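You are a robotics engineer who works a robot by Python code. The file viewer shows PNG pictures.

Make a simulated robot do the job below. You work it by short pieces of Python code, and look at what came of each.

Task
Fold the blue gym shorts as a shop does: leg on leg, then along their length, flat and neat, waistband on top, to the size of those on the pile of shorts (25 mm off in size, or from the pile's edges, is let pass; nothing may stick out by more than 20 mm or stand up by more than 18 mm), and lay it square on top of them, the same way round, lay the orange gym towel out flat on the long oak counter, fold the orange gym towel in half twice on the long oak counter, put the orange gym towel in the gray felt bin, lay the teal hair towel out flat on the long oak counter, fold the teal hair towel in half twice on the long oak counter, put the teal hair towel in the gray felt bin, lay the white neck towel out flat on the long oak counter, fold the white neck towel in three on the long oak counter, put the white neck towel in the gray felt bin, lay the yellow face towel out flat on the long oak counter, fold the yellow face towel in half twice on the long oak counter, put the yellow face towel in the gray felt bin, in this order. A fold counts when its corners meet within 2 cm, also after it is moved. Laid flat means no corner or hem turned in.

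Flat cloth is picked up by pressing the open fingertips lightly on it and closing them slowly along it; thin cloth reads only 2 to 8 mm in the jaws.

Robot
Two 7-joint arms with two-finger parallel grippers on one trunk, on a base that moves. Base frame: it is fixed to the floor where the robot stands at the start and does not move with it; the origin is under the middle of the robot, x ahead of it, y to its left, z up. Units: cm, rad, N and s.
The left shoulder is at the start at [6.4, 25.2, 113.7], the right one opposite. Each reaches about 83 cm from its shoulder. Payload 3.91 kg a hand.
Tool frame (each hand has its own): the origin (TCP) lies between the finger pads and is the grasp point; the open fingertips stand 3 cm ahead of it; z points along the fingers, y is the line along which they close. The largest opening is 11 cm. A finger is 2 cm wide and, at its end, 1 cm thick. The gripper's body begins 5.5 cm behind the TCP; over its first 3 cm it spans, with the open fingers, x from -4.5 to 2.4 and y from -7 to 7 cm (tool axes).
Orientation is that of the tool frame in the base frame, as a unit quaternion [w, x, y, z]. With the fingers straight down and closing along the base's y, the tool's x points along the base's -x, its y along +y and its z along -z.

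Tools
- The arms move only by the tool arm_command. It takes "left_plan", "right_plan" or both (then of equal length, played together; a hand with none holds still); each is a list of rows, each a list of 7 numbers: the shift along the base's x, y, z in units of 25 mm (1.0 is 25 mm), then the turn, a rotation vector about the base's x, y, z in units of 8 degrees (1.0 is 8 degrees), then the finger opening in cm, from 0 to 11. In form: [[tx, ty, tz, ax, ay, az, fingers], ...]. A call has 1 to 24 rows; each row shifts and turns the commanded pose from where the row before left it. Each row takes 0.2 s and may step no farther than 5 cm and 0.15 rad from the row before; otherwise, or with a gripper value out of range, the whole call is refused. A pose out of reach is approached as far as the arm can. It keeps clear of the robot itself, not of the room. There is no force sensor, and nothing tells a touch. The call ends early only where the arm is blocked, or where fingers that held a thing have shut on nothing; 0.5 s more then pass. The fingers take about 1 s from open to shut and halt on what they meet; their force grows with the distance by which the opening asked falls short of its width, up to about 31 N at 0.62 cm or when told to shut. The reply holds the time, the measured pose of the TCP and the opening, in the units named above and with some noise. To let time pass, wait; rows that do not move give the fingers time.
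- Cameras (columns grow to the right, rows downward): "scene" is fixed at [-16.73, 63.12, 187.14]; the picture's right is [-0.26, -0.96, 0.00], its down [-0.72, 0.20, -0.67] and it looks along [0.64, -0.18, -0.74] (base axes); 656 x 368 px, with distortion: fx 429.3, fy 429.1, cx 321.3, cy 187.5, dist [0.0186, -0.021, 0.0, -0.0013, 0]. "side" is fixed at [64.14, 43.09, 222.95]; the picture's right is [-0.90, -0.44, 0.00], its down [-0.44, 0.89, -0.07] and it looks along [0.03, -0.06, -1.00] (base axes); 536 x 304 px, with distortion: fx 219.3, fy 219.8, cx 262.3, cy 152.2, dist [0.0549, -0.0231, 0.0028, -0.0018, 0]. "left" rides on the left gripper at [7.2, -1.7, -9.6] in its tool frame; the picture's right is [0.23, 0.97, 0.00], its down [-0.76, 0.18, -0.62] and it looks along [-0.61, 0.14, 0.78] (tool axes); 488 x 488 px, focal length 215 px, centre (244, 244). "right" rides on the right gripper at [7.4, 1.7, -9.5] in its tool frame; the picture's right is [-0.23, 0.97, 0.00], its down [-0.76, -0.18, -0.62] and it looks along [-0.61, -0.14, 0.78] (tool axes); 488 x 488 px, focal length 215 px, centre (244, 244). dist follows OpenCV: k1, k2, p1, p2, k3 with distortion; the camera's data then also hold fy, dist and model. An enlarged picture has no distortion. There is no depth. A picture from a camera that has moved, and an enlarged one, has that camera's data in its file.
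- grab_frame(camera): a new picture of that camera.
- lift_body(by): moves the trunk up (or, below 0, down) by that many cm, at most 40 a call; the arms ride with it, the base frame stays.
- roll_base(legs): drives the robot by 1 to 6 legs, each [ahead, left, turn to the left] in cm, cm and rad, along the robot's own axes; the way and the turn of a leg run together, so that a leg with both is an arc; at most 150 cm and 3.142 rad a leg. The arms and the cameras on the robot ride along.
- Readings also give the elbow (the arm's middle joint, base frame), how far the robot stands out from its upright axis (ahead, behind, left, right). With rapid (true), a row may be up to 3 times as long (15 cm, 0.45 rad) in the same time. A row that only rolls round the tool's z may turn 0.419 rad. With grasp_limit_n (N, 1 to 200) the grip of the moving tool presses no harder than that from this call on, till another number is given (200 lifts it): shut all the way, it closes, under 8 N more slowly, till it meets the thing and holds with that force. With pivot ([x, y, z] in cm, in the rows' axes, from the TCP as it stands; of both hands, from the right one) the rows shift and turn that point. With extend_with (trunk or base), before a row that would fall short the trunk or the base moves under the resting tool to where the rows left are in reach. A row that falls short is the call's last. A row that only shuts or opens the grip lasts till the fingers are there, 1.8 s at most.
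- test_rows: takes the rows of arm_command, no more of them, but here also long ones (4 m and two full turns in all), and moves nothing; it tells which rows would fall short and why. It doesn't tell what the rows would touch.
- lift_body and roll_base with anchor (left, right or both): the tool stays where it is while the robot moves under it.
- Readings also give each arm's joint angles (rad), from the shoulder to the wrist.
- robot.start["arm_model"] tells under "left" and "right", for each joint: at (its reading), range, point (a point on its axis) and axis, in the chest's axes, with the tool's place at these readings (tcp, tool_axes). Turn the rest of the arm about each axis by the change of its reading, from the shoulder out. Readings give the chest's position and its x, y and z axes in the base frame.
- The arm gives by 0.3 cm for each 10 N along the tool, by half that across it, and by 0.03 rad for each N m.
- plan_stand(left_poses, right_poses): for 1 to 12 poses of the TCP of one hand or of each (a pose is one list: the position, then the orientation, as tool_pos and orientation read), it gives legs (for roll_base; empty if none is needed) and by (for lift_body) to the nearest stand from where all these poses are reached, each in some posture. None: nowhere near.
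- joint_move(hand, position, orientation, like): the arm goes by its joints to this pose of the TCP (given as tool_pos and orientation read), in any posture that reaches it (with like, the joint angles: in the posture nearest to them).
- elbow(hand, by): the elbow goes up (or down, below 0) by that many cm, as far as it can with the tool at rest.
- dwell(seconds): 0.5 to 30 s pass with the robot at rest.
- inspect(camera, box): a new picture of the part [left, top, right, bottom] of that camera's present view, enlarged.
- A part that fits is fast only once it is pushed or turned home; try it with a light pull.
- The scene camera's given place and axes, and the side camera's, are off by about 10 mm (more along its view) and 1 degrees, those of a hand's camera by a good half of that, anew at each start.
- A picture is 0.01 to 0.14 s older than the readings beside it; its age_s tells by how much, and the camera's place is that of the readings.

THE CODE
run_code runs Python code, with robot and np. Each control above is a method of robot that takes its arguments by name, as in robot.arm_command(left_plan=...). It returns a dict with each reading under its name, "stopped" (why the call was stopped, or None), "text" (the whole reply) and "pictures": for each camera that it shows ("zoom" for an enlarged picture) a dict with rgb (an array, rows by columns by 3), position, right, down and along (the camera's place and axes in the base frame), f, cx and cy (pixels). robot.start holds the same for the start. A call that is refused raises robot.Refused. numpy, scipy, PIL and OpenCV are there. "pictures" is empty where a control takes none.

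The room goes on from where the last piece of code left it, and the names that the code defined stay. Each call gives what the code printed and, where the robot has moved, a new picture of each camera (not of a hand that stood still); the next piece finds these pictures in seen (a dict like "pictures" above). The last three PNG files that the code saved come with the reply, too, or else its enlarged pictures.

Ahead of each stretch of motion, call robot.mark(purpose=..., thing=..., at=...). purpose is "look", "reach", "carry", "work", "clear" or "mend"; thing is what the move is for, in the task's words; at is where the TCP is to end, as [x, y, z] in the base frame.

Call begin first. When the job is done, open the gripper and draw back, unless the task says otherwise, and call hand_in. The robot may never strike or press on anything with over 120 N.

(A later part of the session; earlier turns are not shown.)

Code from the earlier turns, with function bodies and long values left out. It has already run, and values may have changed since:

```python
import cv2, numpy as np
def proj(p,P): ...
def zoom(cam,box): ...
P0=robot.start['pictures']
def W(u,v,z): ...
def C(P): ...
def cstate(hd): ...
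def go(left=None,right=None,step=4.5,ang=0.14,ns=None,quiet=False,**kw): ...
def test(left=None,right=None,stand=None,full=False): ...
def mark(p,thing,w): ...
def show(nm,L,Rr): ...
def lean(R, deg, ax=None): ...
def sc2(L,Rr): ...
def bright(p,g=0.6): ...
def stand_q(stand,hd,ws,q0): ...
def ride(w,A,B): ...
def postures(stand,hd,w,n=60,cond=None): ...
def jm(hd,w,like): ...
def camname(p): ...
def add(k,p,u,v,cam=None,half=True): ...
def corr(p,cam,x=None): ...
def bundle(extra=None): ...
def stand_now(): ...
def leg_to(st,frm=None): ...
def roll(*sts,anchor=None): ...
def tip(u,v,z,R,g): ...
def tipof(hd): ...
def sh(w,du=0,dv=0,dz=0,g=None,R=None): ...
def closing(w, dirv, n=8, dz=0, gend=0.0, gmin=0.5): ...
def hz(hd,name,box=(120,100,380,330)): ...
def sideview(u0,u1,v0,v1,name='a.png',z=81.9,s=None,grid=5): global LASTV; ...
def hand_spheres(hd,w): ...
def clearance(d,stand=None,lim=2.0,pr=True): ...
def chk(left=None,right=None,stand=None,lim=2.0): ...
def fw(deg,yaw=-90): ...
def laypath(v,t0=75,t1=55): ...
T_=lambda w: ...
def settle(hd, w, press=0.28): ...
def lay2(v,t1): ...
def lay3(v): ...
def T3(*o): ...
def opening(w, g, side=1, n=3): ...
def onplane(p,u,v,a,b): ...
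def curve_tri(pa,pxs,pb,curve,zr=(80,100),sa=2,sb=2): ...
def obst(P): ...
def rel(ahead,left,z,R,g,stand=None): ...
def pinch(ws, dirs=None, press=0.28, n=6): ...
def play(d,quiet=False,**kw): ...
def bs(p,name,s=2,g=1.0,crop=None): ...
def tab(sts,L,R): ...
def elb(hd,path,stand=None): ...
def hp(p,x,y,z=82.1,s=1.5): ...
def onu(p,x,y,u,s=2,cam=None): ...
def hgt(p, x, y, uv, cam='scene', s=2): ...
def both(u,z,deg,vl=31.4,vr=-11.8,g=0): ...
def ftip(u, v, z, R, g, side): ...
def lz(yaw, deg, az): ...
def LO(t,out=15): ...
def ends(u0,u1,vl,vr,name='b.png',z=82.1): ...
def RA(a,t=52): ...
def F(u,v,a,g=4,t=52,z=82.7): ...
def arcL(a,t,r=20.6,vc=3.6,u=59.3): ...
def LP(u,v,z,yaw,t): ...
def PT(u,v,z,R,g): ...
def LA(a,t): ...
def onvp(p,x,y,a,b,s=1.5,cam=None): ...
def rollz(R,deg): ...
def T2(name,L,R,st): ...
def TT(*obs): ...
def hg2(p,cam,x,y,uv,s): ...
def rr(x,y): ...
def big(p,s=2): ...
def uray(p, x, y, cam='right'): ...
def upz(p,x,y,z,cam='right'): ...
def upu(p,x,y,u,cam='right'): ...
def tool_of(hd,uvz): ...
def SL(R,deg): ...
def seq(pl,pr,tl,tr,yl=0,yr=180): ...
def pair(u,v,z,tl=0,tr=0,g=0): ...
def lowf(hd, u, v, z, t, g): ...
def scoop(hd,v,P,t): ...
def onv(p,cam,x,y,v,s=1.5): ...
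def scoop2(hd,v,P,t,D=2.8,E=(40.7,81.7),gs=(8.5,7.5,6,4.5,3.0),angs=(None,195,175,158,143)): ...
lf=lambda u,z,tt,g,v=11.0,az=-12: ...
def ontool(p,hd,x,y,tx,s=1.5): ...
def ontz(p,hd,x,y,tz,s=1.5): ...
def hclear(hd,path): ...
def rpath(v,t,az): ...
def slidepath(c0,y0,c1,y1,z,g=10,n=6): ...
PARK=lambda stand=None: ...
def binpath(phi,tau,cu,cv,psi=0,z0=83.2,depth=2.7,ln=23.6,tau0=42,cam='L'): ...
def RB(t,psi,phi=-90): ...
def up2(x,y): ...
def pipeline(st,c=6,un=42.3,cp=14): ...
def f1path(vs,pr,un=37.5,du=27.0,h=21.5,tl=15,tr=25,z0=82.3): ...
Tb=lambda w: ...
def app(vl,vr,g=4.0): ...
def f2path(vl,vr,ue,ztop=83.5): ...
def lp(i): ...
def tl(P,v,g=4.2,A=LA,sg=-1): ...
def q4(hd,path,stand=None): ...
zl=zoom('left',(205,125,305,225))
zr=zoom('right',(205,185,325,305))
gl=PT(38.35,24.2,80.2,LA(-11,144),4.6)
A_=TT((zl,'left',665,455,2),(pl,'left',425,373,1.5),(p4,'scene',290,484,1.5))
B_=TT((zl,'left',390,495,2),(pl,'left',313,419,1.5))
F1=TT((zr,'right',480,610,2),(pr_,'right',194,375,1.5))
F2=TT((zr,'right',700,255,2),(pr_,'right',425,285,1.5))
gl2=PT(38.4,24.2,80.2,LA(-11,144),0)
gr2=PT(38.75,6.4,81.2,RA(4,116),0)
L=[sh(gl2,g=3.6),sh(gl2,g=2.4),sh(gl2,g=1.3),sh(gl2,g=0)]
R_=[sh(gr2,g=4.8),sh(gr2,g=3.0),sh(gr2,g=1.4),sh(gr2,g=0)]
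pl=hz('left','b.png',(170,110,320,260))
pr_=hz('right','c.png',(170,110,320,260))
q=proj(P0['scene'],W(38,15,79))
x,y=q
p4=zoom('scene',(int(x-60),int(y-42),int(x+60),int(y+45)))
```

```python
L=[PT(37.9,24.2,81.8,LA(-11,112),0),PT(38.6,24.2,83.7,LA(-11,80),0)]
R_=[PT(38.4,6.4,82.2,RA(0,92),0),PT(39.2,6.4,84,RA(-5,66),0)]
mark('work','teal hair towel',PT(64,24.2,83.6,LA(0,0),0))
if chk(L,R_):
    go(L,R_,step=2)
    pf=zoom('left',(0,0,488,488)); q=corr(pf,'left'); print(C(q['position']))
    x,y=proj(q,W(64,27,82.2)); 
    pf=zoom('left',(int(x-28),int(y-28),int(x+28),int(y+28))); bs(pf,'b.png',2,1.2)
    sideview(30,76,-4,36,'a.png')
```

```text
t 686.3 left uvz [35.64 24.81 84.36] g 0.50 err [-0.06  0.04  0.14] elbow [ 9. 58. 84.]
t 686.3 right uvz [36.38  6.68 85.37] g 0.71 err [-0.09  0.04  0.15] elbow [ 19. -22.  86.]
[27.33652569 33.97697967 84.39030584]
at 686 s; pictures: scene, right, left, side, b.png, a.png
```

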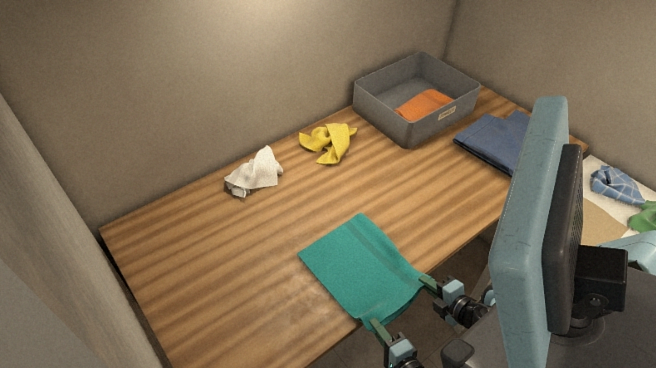

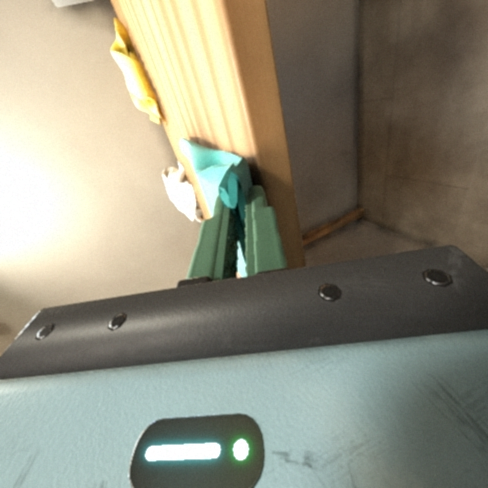

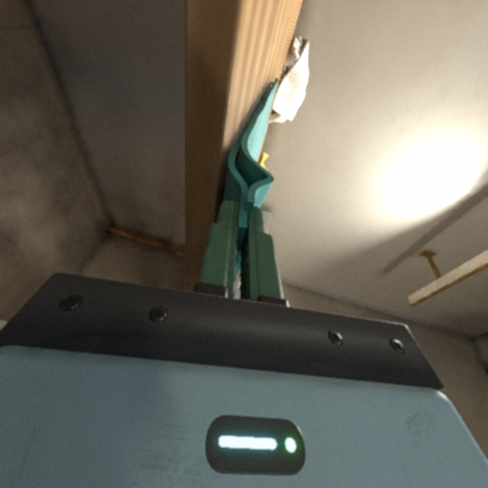

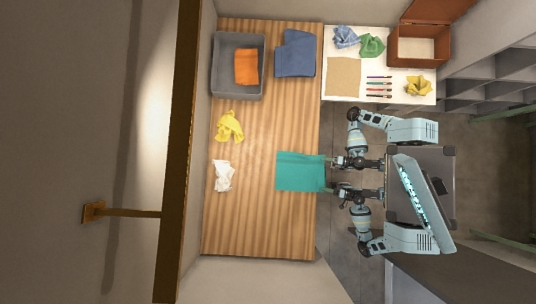

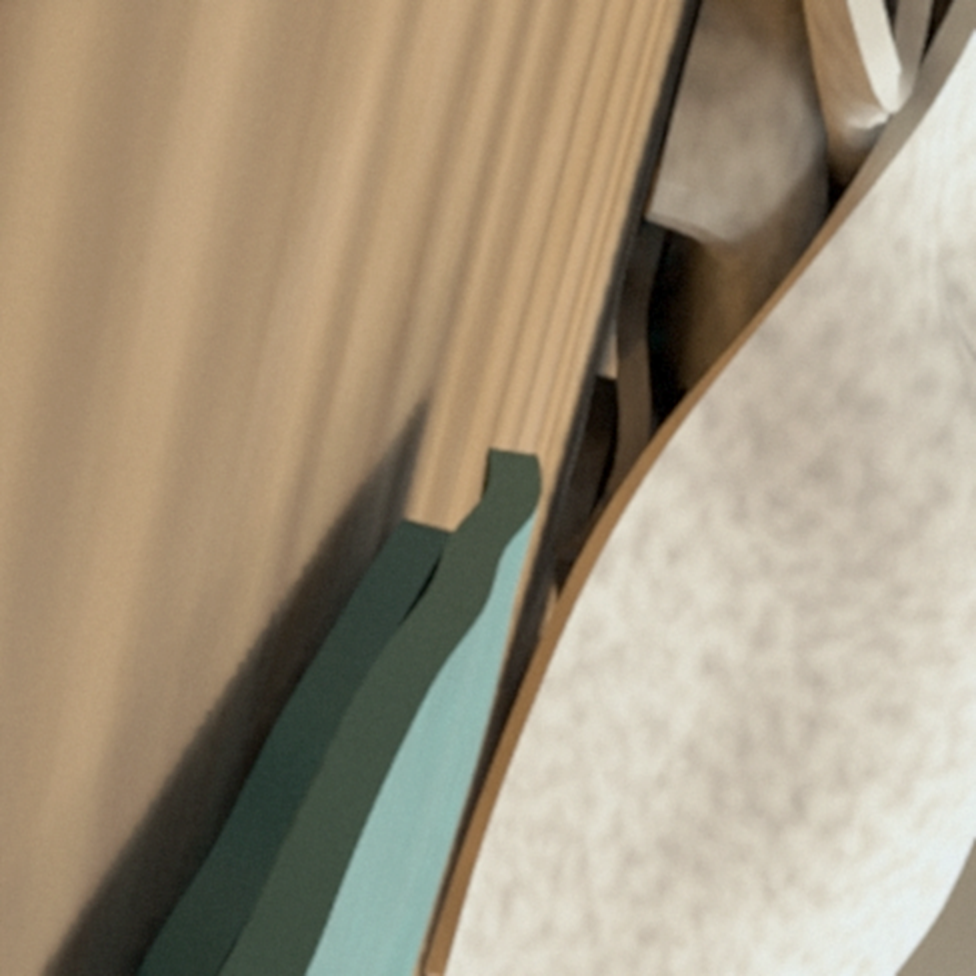

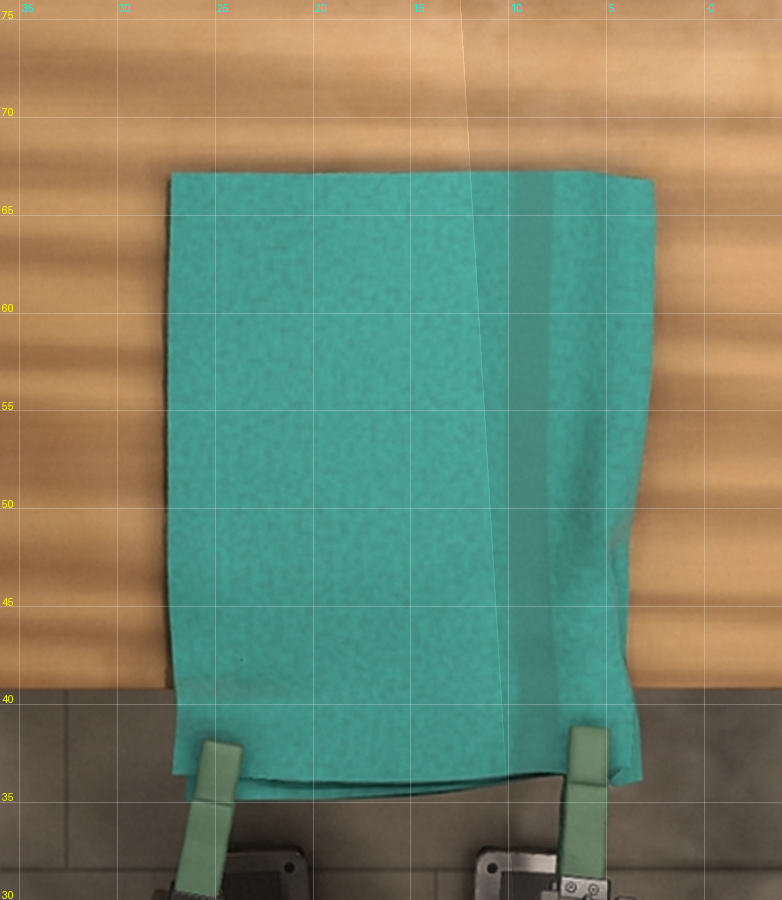

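```python
P=[(40,86,56),(44.5,90.2,30),(53,91.2,5),(59,87.3,0),(63.2,84.6,0)]
L=[PT(u,v,z,LA(-11*min(1,t/70),t),0) for (u,z,t),v in zip(P,(24.3,24.5,24.7,24.8,24.85))]
R_=[PT(u,v,z+.15,RA(a,t),0) for (u,z,t),a,v in zip([(40.5,86,48),(44.7,90.2,27)]+P[2:],(-5,-3,0,0,0),(6.45,6.55,6.7,6.75,6.8))]
if chk(L,R_):
    go(L,R_,step=[2,2.5,2.5,2,1.4])
    pl=hz('left','b.png',(130,90,360,320)); pr_=hz('right','c.png',(130,90,360,320))
    sideview(44,74,-4,34,'a.png',z=82.6)
```

```text
t 692.0 left uvz [63.15 24.95 87.76] g 0.50 err [-0.05  0.1   0.16] elbow [ 37.  42. 106.]
t 692.0 right uvz [63.06  6.85 87.88] g 0.71 err [-0.14  0.05  0.13] elbow [ 37. -10. 106.]
at 692 s; pictures: scene, right, left, side, b.png, c.png, a.png
```

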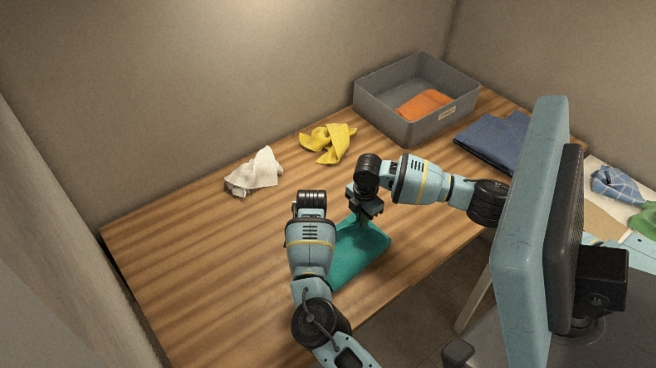

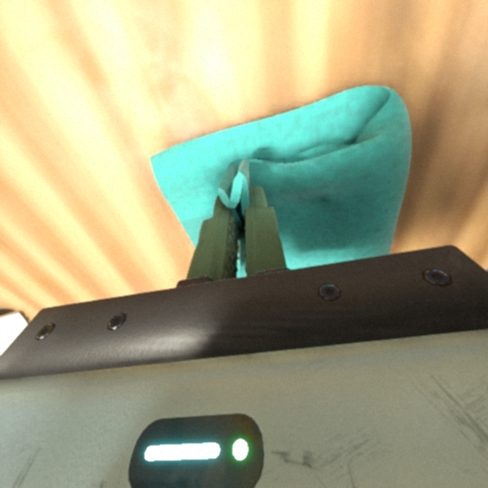

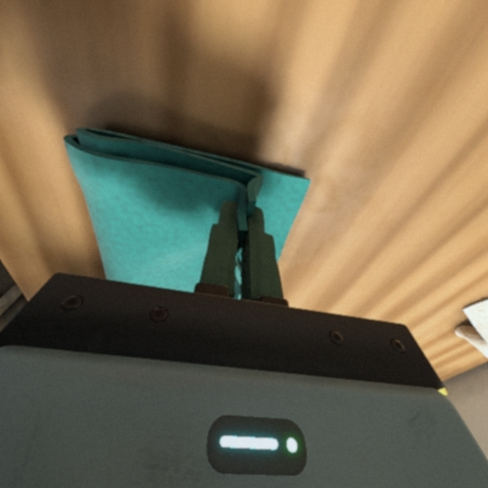

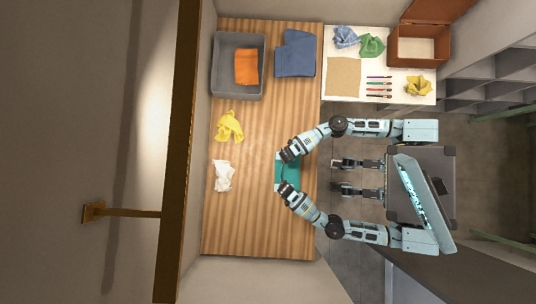

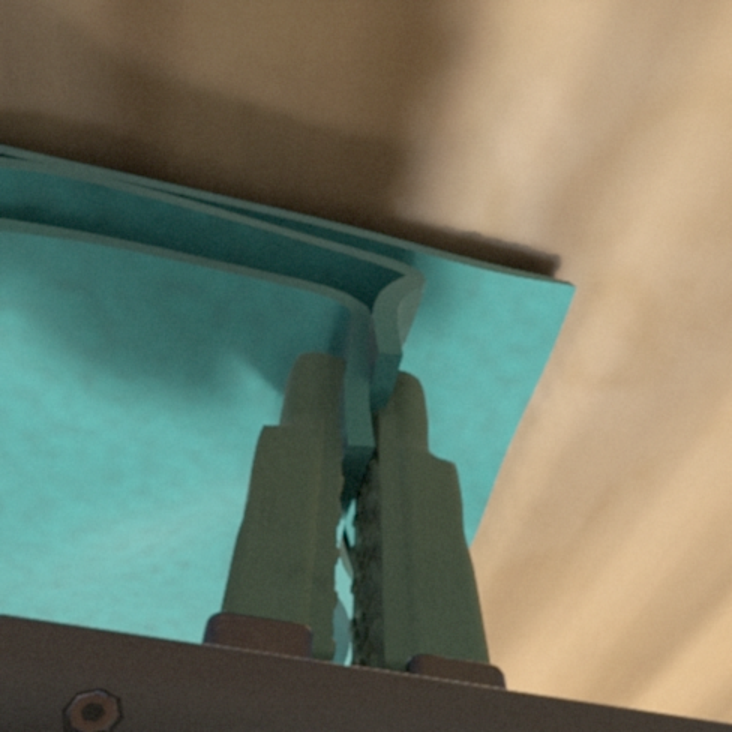

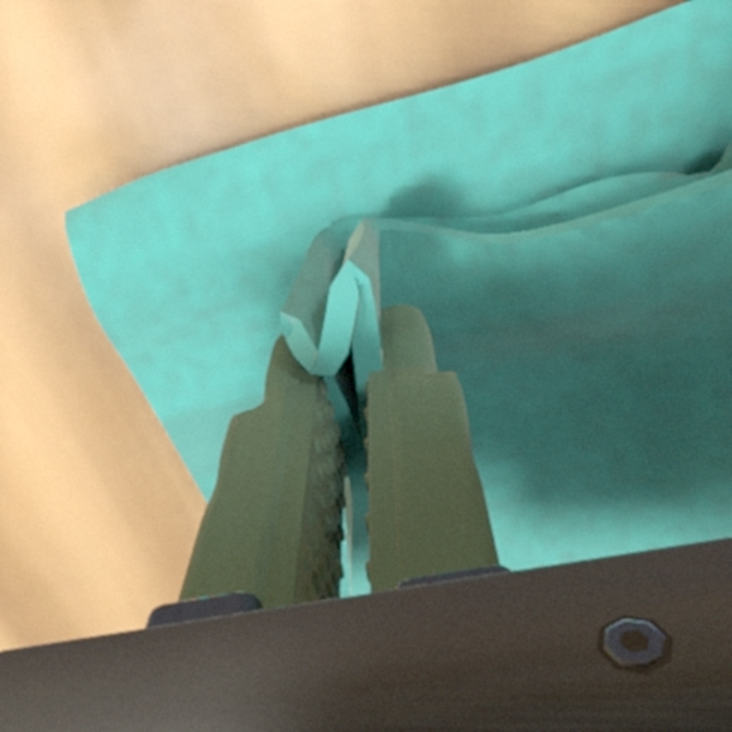

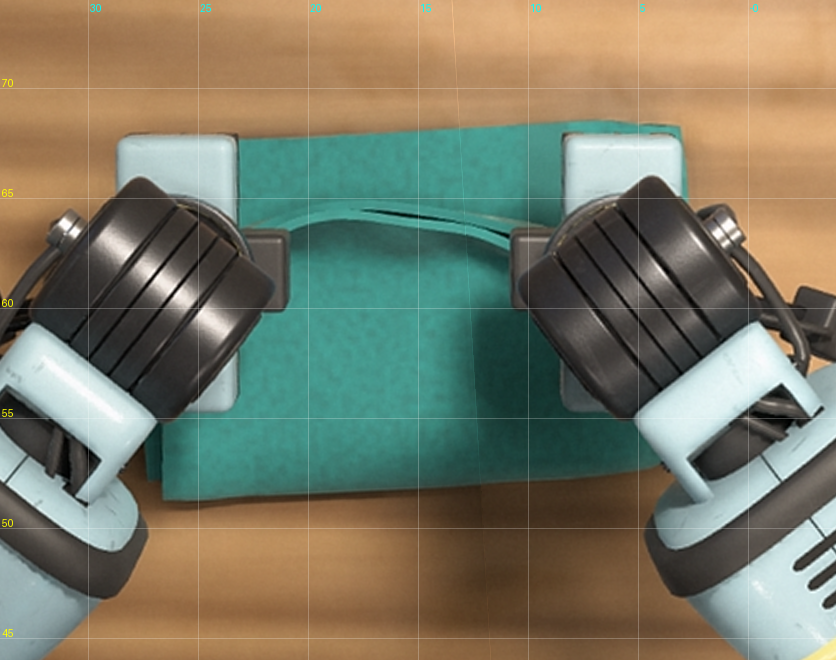

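```python
print('farA',hp(corr(pl,'left'),573,286,82.45),'edge',hp(corr(pl,'left'),470,545,82.45),'hem',hp(corr(pl,'left'),410,242,82.45),hp(corr(pl,'left'),0,148,82.45))
print('far fold corner',hp(corr(pr_,'right'),66,215,82.7),hp(corr(pr_,'right'),205,500,82.7))
for tx in (1.3,1.8,2.3,2.8): print(tx,'A',ontool(pl,'left',388,350,tx),'B',ontool(pl,'left',358,447,tx), 'Rlip',ontool(pr_,'right',350,262,tx),ontool(pr_,'right',325,375,tx))
print(tipof('left'),tipof('right'))
```

```text
farA [67.59057586 27.47510242] edge [67.91788283 19.2264529 ] hem [63.69777905 27.58724138] [55.11411966 27.51431558]
far fold corner [68.20075949  2.88635897] [68.18428365 10.43637559]
1.3 A [1.3  0.31 2.66] B [ 1.3  -0.26 -0.9 ] Rlip [1.3  0.09 6.38] [ 1.3  -0.28  1.22]
1.8 A [1.8  0.16 1.64] B [ 1.8  -0.37 -1.62] Rlip [1.8  0.23 4.92] [ 1.8  -0.11  0.25]
2.3 A [2.3  0.   0.63] B [ 2.3  -0.48 -2.35] Rlip [2.3  0.37 3.45] [ 2.3   0.07 -0.73]
2.8 A [ 2.8  -0.15 -0.39] B [ 2.8  -0.58 -3.07] Rlip [2.8  0.52 1.99] [ 2.8   0.25 -1.7 ]
[63.16 24.95 84.76] [63.07  6.84 84.88]
at 692 s; pictures: none, as the robot has not moved
```

```python
L=[PT(64.45,25.0,83.55,LA(0,0),0)]; R_=[PT(65.5,6.85,84.0,RA(0,0),0)]
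if chk(L,R_):
    go(L,R_,step=0.8)
    pl=hz('left','b.png',(130,90,360,320)); pr_=hz('right','c.png',(130,90,360,320))
    sideview(44,74,-4,34,'a.png',z=82.6); print(tipof('left'),tipof('right'))
```

```text
t 693.4 left uvz [64.31 25.1  86.97] g 0.53 err [-0.14  0.1   0.42] elbow [ 37.  40. 107.]
t 693.4 right uvz [65.32  6.88 87.26] g 0.71 err [-0.18  0.03  0.26] elbow [ 37.  -6. 108.]
[64.31 25.11 83.97] [65.31  6.86 84.26]
at 693 s; pictures: scene, right, left, side, b.png, c.png, a.png
```

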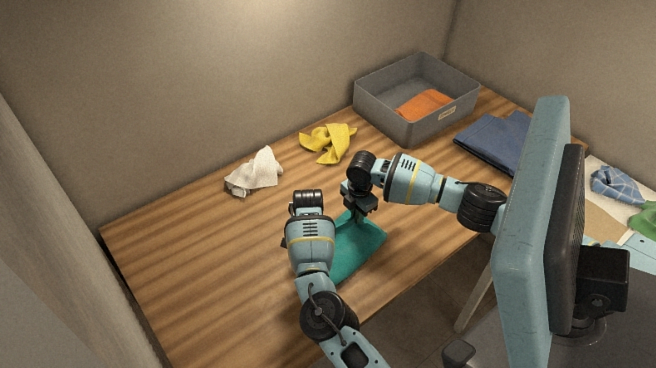

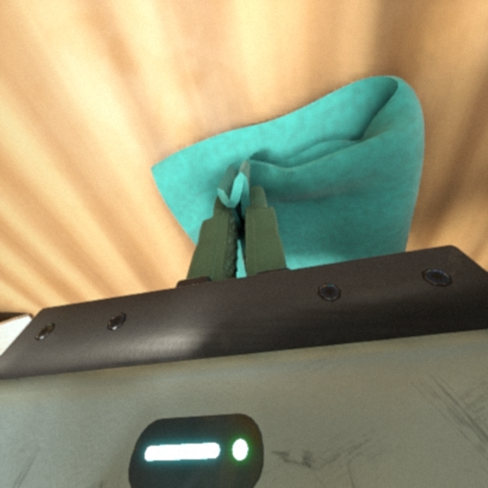

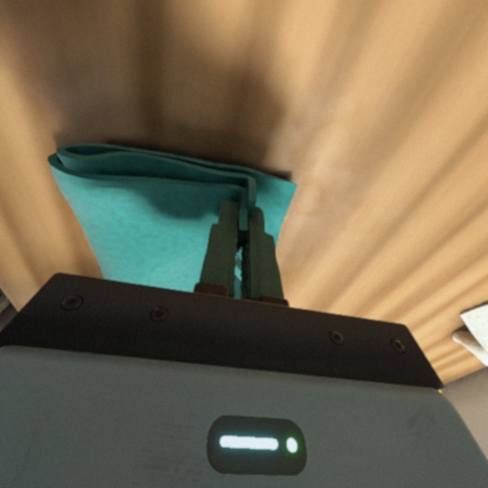

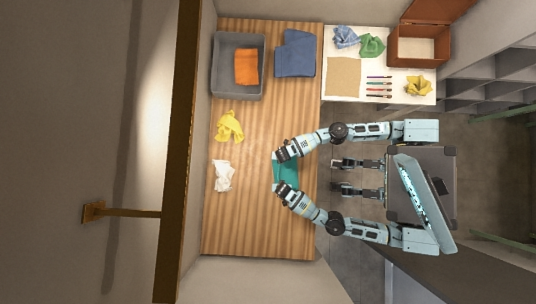

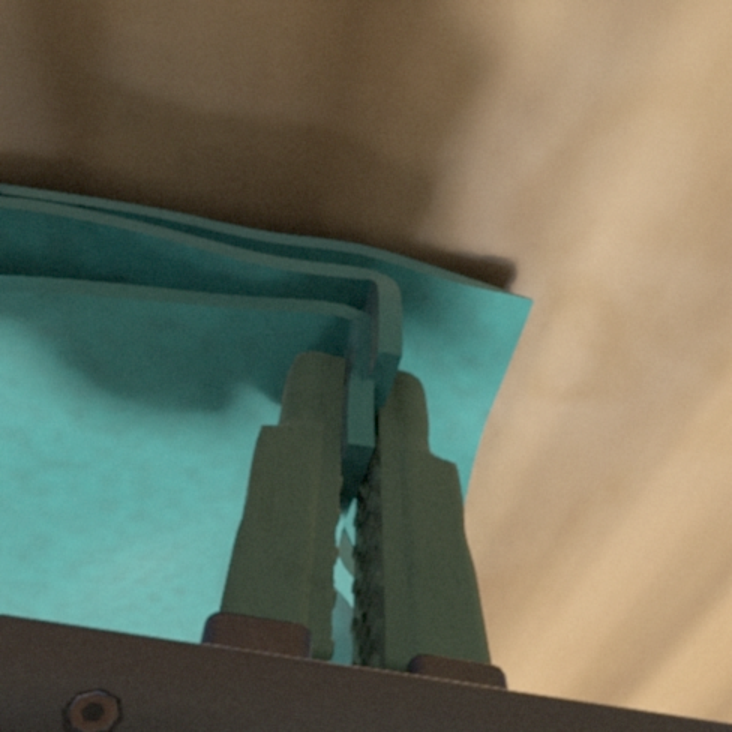

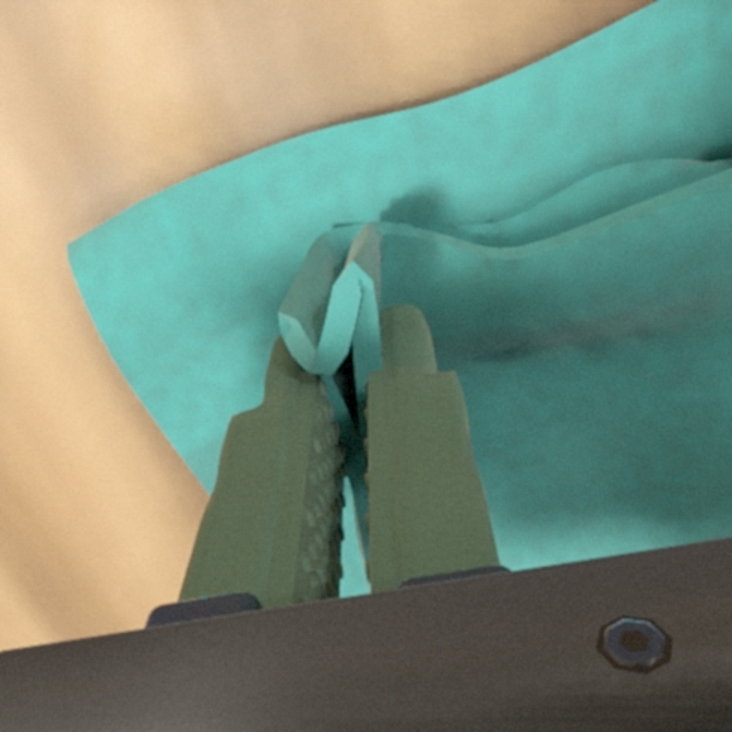

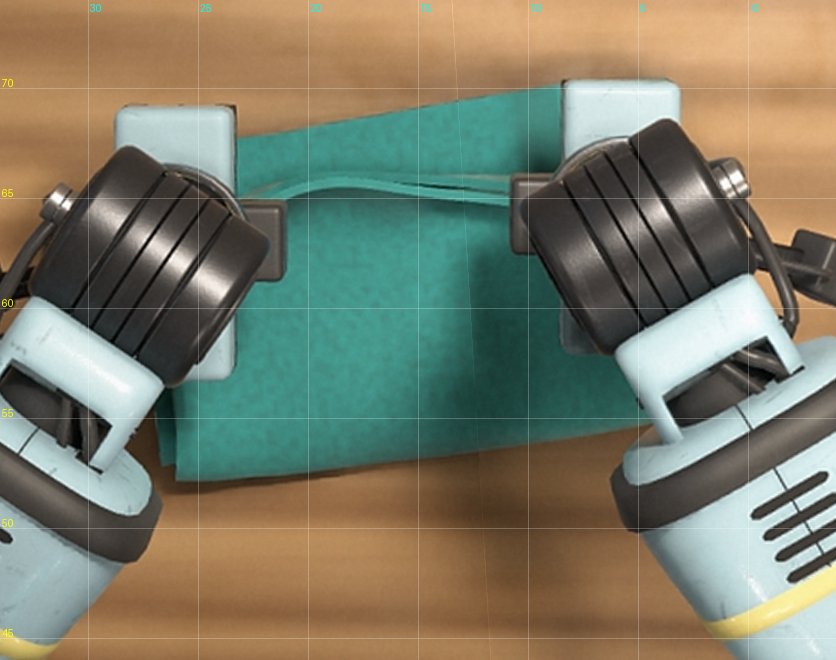

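```python
pl=hz('left',None,(130,90,360,320)); pr_=hz('right',None,(130,90,360,320))
print('farA',hp(corr(pl,'left'),532,299,82.45),'edge',hp(corr(pl,'left'),465,520,82.45))
print('far fold corner',hp(corr(pr_,'right'),68,246,82.7),hp(corr(pr_,'right'),208,497,82.7))
print(cstate('left'),cstate('right'),tipof('left'),tipof('right'))
z1=zoom('right',(140,50,440,350)); bs(z1,'b.png',2,0.9)
z2=zoom('left',(30,100,330,400)); bs(z2,'c.png',2,1.3)
q=proj(P0['scene'],W(59,8,84)); x,y=q
p4=zoom('scene',(int(x-45),int(y-35),int(x+45),int(y+35))); bs(p4,'a.png',1.5,1.4)
```

```text
farA [67.66526074 27.41748586] edge [68.28155179 20.95668631]
far fold corner [70.36314999  3.32375319] [69.98211167  9.90447819]
left uvz [64.31 25.1  86.97] g 0.53 err [-0.14  0.1   0.42] elbow [ 37.  40. 107.] right uvz [65.32  6.88 87.26] g 0.71 err [-0.18  0.03  0.26] elbow [ 37.  -6. 108.] [64.31 25.11 83.97] [65.31  6.86 84.26]
at 693 s; pictures: b.png, c.png, a.png
```

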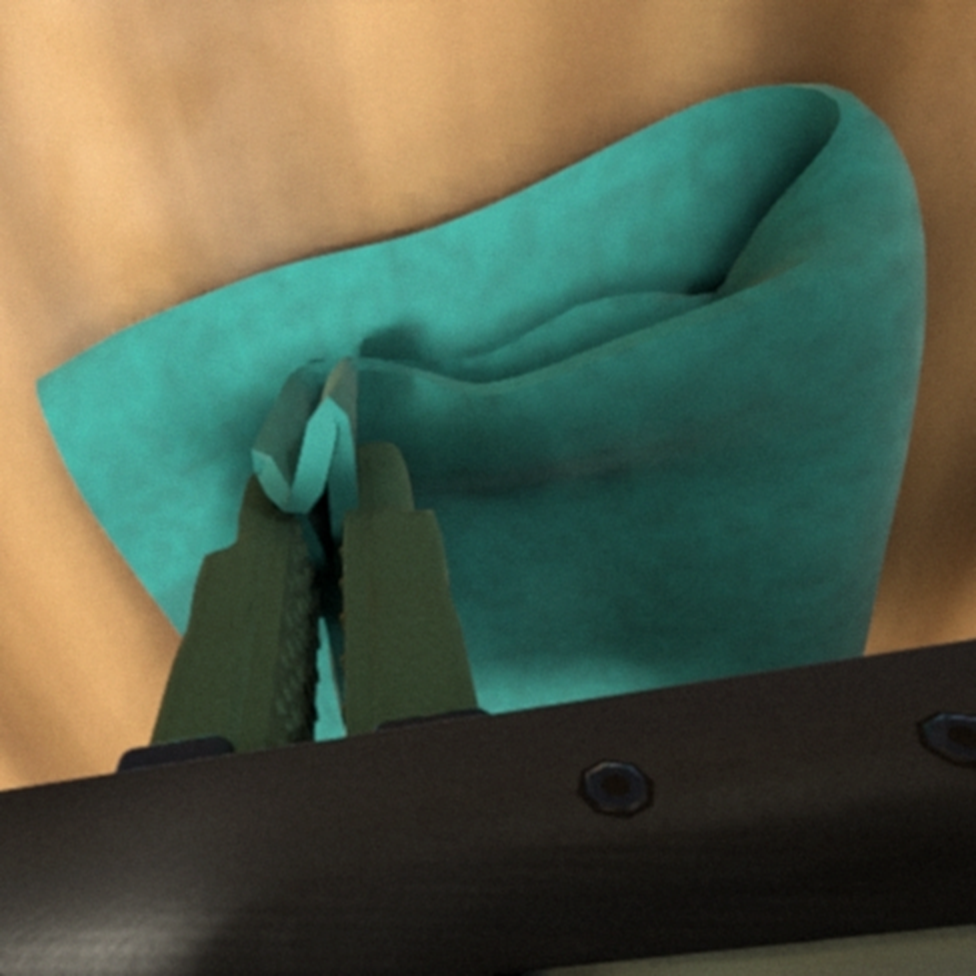

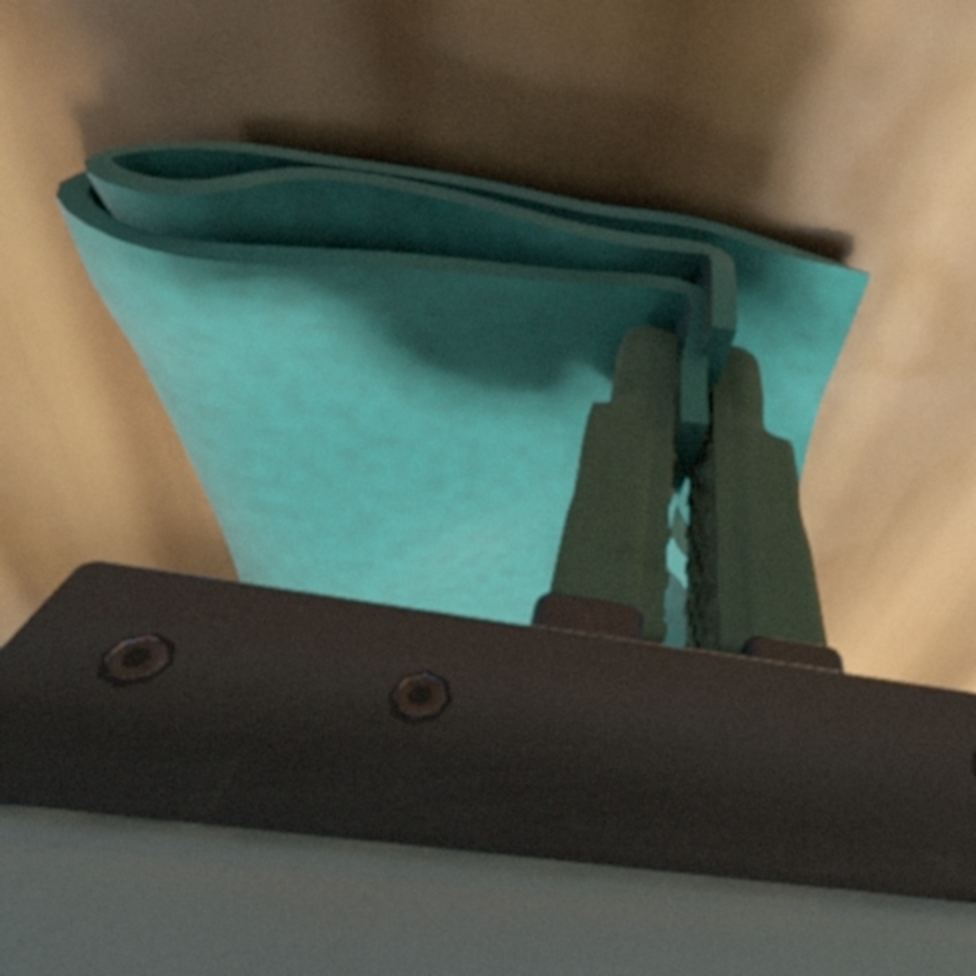

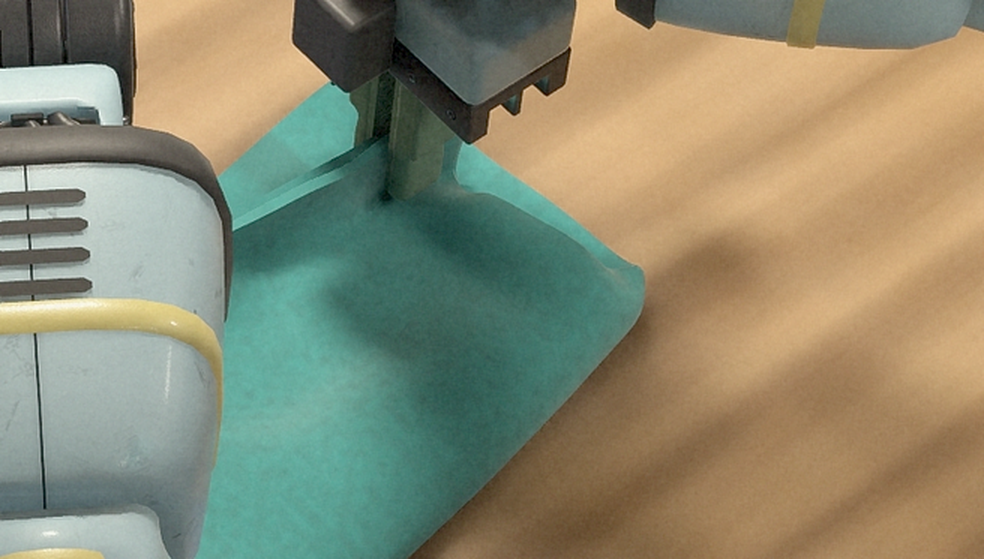

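```python
L=[PT(64.2,25.0,86,LA(0,0),0),PT(62.6,25,89.6,LA(0,0),0),PT(59.5,24.95,92.8,LA(0,0),0),PT(56.3,24.9,94.3,LA(0,3),0)]
R_=[PT(65.3,6.85,86.2,RA(0,0),0),PT(63.6,6.85,90,RA(0,0),0),PT(60.4,6.85,93.6,RA(0,0),0),PT(57.3,6.85,95.8,RA(0,3),0)]
if chk(L,R_):
    mark('mend','teal hair towel',PT(67,6.85,84.4,RA(0,0),0)); go(L,R_,step=2)
    z1=zoom('right',(90,60,390,360)); bs(z1,'b.png',1.6,0.9)
    q=proj(P0['scene'],W(58,10,86)); x,y=q
    p4=zoom('scene',(int(x-55),int(y-40),int(x+55),int(y+40))); bs(p4,'c.png',1.5,1.4)
    sideview(44,74,-4,34,'a.png',z=82.6)
```

```text
t 696.5 left uvz [56.01 25.05 97.41] g 0.50 err [-0.13  0.15  0.11] elbow [ 37.  49. 109.]
t 696.5 right uvz [57.1   6.94 98.99] g 0.70 err [-0.04  0.09  0.19] elbow [ 37. -16. 111.]
at 697 s; pictures: scene, right, left, side, b.png, c.png, a.png
```

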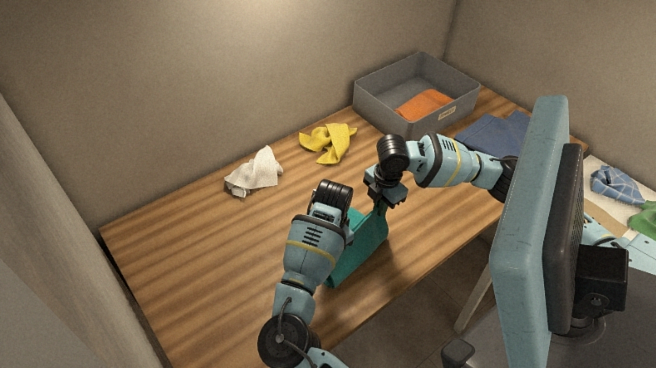

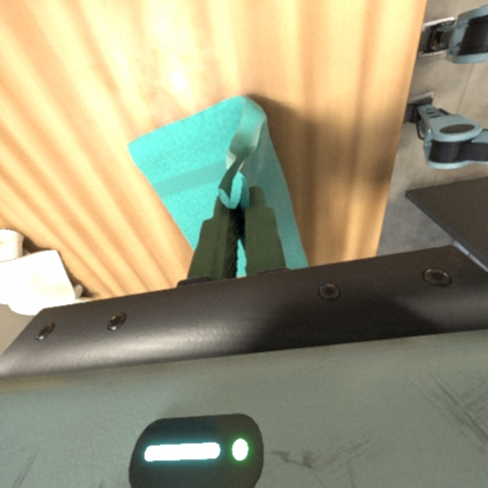

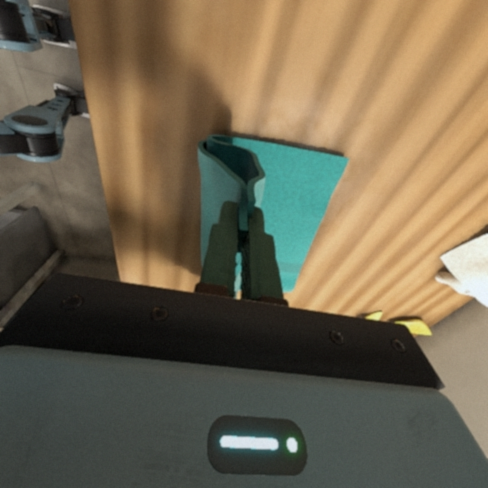

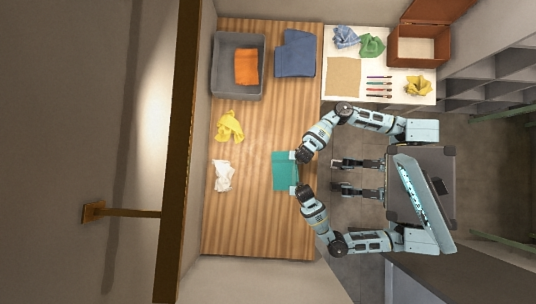

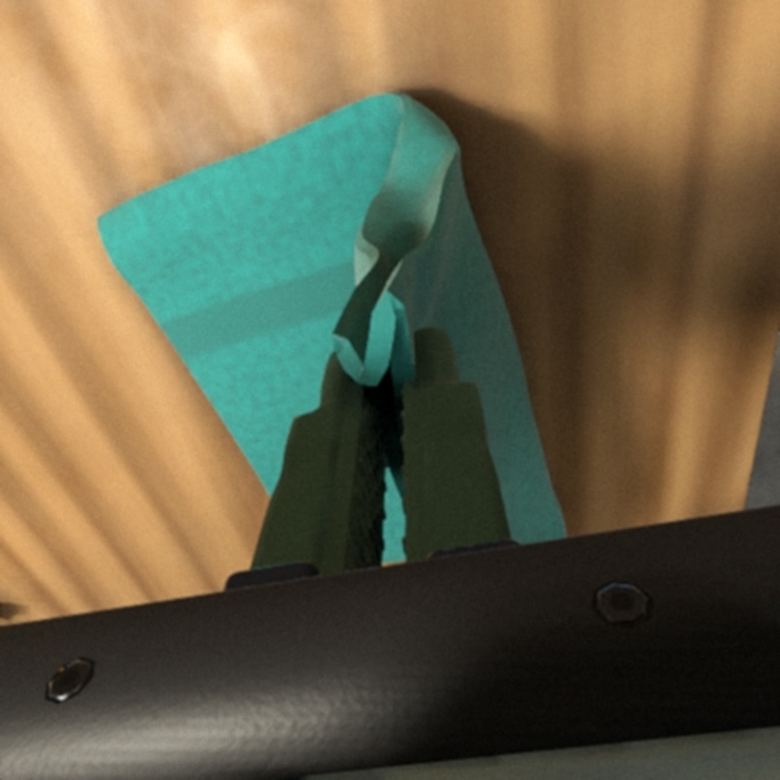

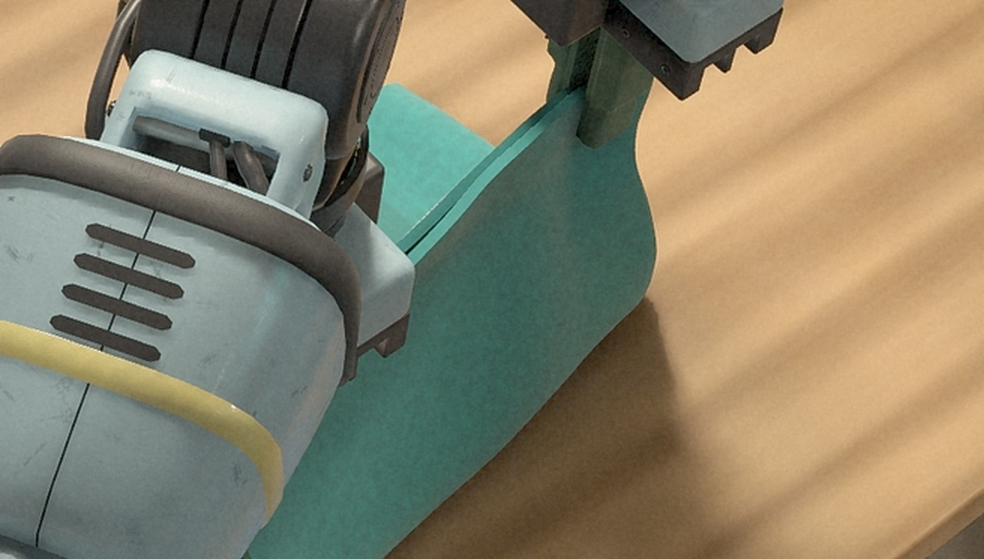

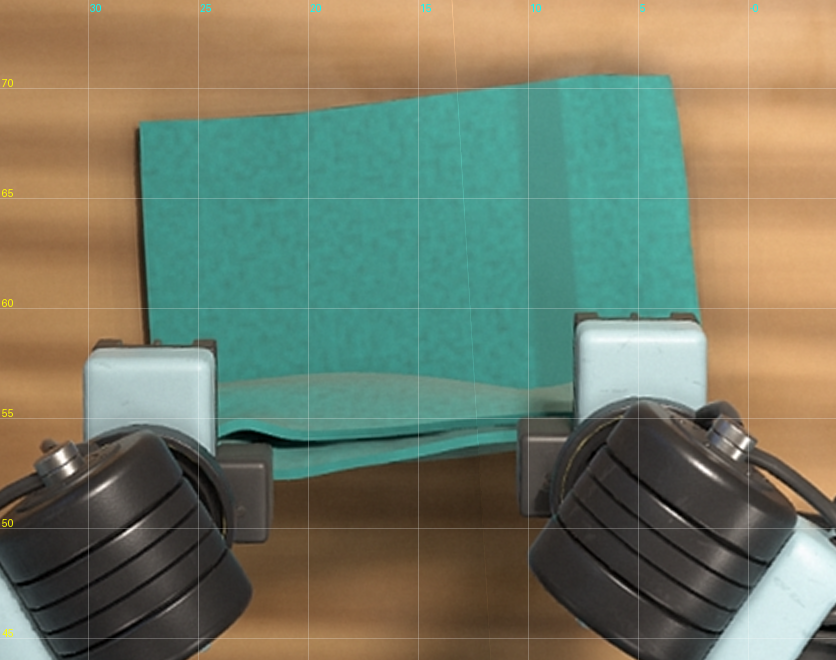

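```python
pl=hz('left',None,(200,100,400,300)); 
print('farA',hp(corr(zoom('left',(0,0,488,488)),'left'),347,157,82.45,1))
def arc(cu,cz,r0,r1,a0,a1,n):
    return [(cu+(r0+(r1-r0)*k)*np.cos(np.radians(a0+(a1-a0)*k)),cz+(r0+(r1-r0)*k)*np.sin(np.radians(a0+(a1-a0)*k))) for k in np.linspace(0,1,n+1)[1:]]
AL=[(59.5,93.6),(62.4,91.2),(64.3,88.2),(65.1,85.2)]; AR=[(61.3,95.0),(64.7,92.3),(66.9,88.8),(67.7,85.6)]
for tr in (0,5,9,13):
    L=[PT(u,v,z,LA(0,2),0) for (u,z),v in zip(AL,(25,25.1,25.15,25.2))]+[PT(65.3,25.2,84.0,LA(0,1),0)]
    R_=[PT(u,v,z,RA(0,tr),0) for (u,z),v in zip(AR,(6.9,7,7.05,7.1))]+[PT(68,7.1,84.4,RA(0,tr),0)]
    Lo=opening(L[-1],4.2,-1)[-1]; Ro=opening(R_[-1],4.2,1)[-1]
    print(tr,test(L+[Lo],R_+[Ro]))
```

```text
farA [68.21336567 27.78331923]
0 right hand would fall short: row 4, 5, 6 (row 4: the arm is stretched; short by 2.1 cm and 0.0 rad; the last pose is in reach with the trunk moved by -20.0 cm; with exten
5 right hand would fall short: row 6 (row 6: the arm is stretched; short by 1.0 cm and 0.0 rad; the last pose is in reach with the trunk moved by -5.0 cm; with extend_with 
9 every row is in reach
13 every row is in reach
at 697 s; pictures: scene, side, 1474_zoom.png, 1475_zoom.png
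```

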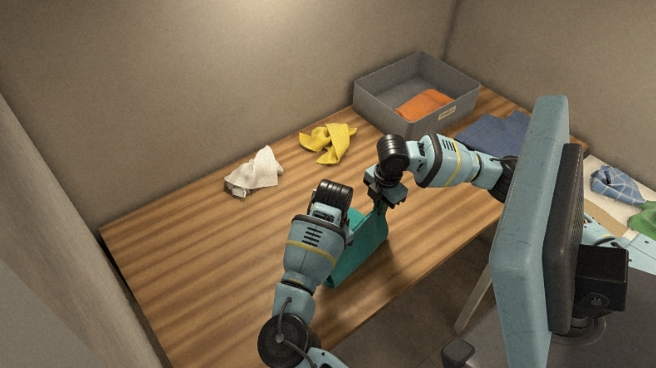

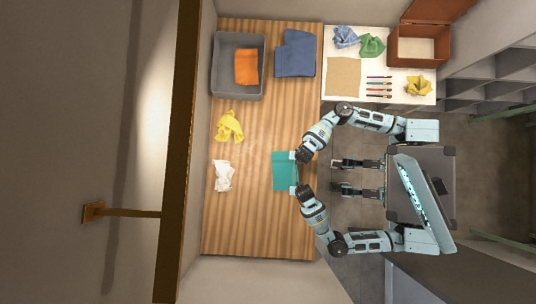

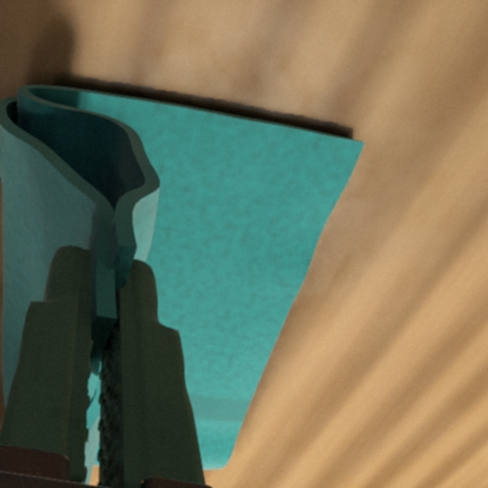

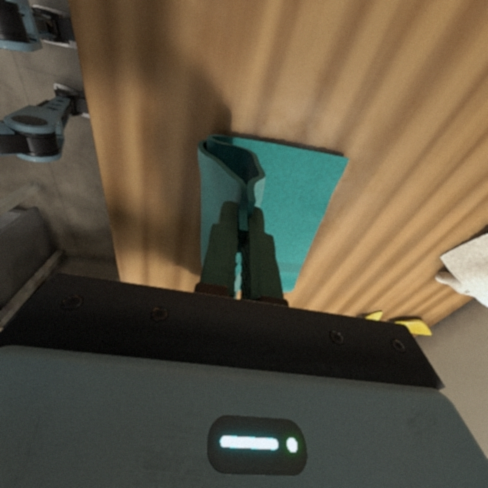

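```python
L=[PT(u,v,z,LA(0,2),0) for (u,z),v in zip(AL,(25,25.1,25.15,25.2))]
R_=[PT(u,v,z,RA(0,t),0) for (u,z),v,t in zip(AR,(6.9,7,7.05,7.1),(5,8,9,9))]
go(L,R_,step=2)
pl=hz('left','b.png',(130,90,360,320)); pr_=hz('right','c.png',(130,90,360,320))
sideview(46,76,-4,34,'a.png',z=82.6); print(tipof('left'),tipof('right'))
```

```text
t 699.0 left uvz [64.95 25.3  88.37] g 0.50 err [-0.05  0.1   0.17] elbow [ 38.  41. 108.]
t 699.0 right uvz [67.2   7.16 88.74] g 0.70 err [-0.04  0.06  0.18] elbow [ 38.  -8. 108.]
[65.07 25.3  85.37] [67.66  7.15 85.77]
at 699 s; pictures: scene, right, left, side, b.png, c.png, a.png
```

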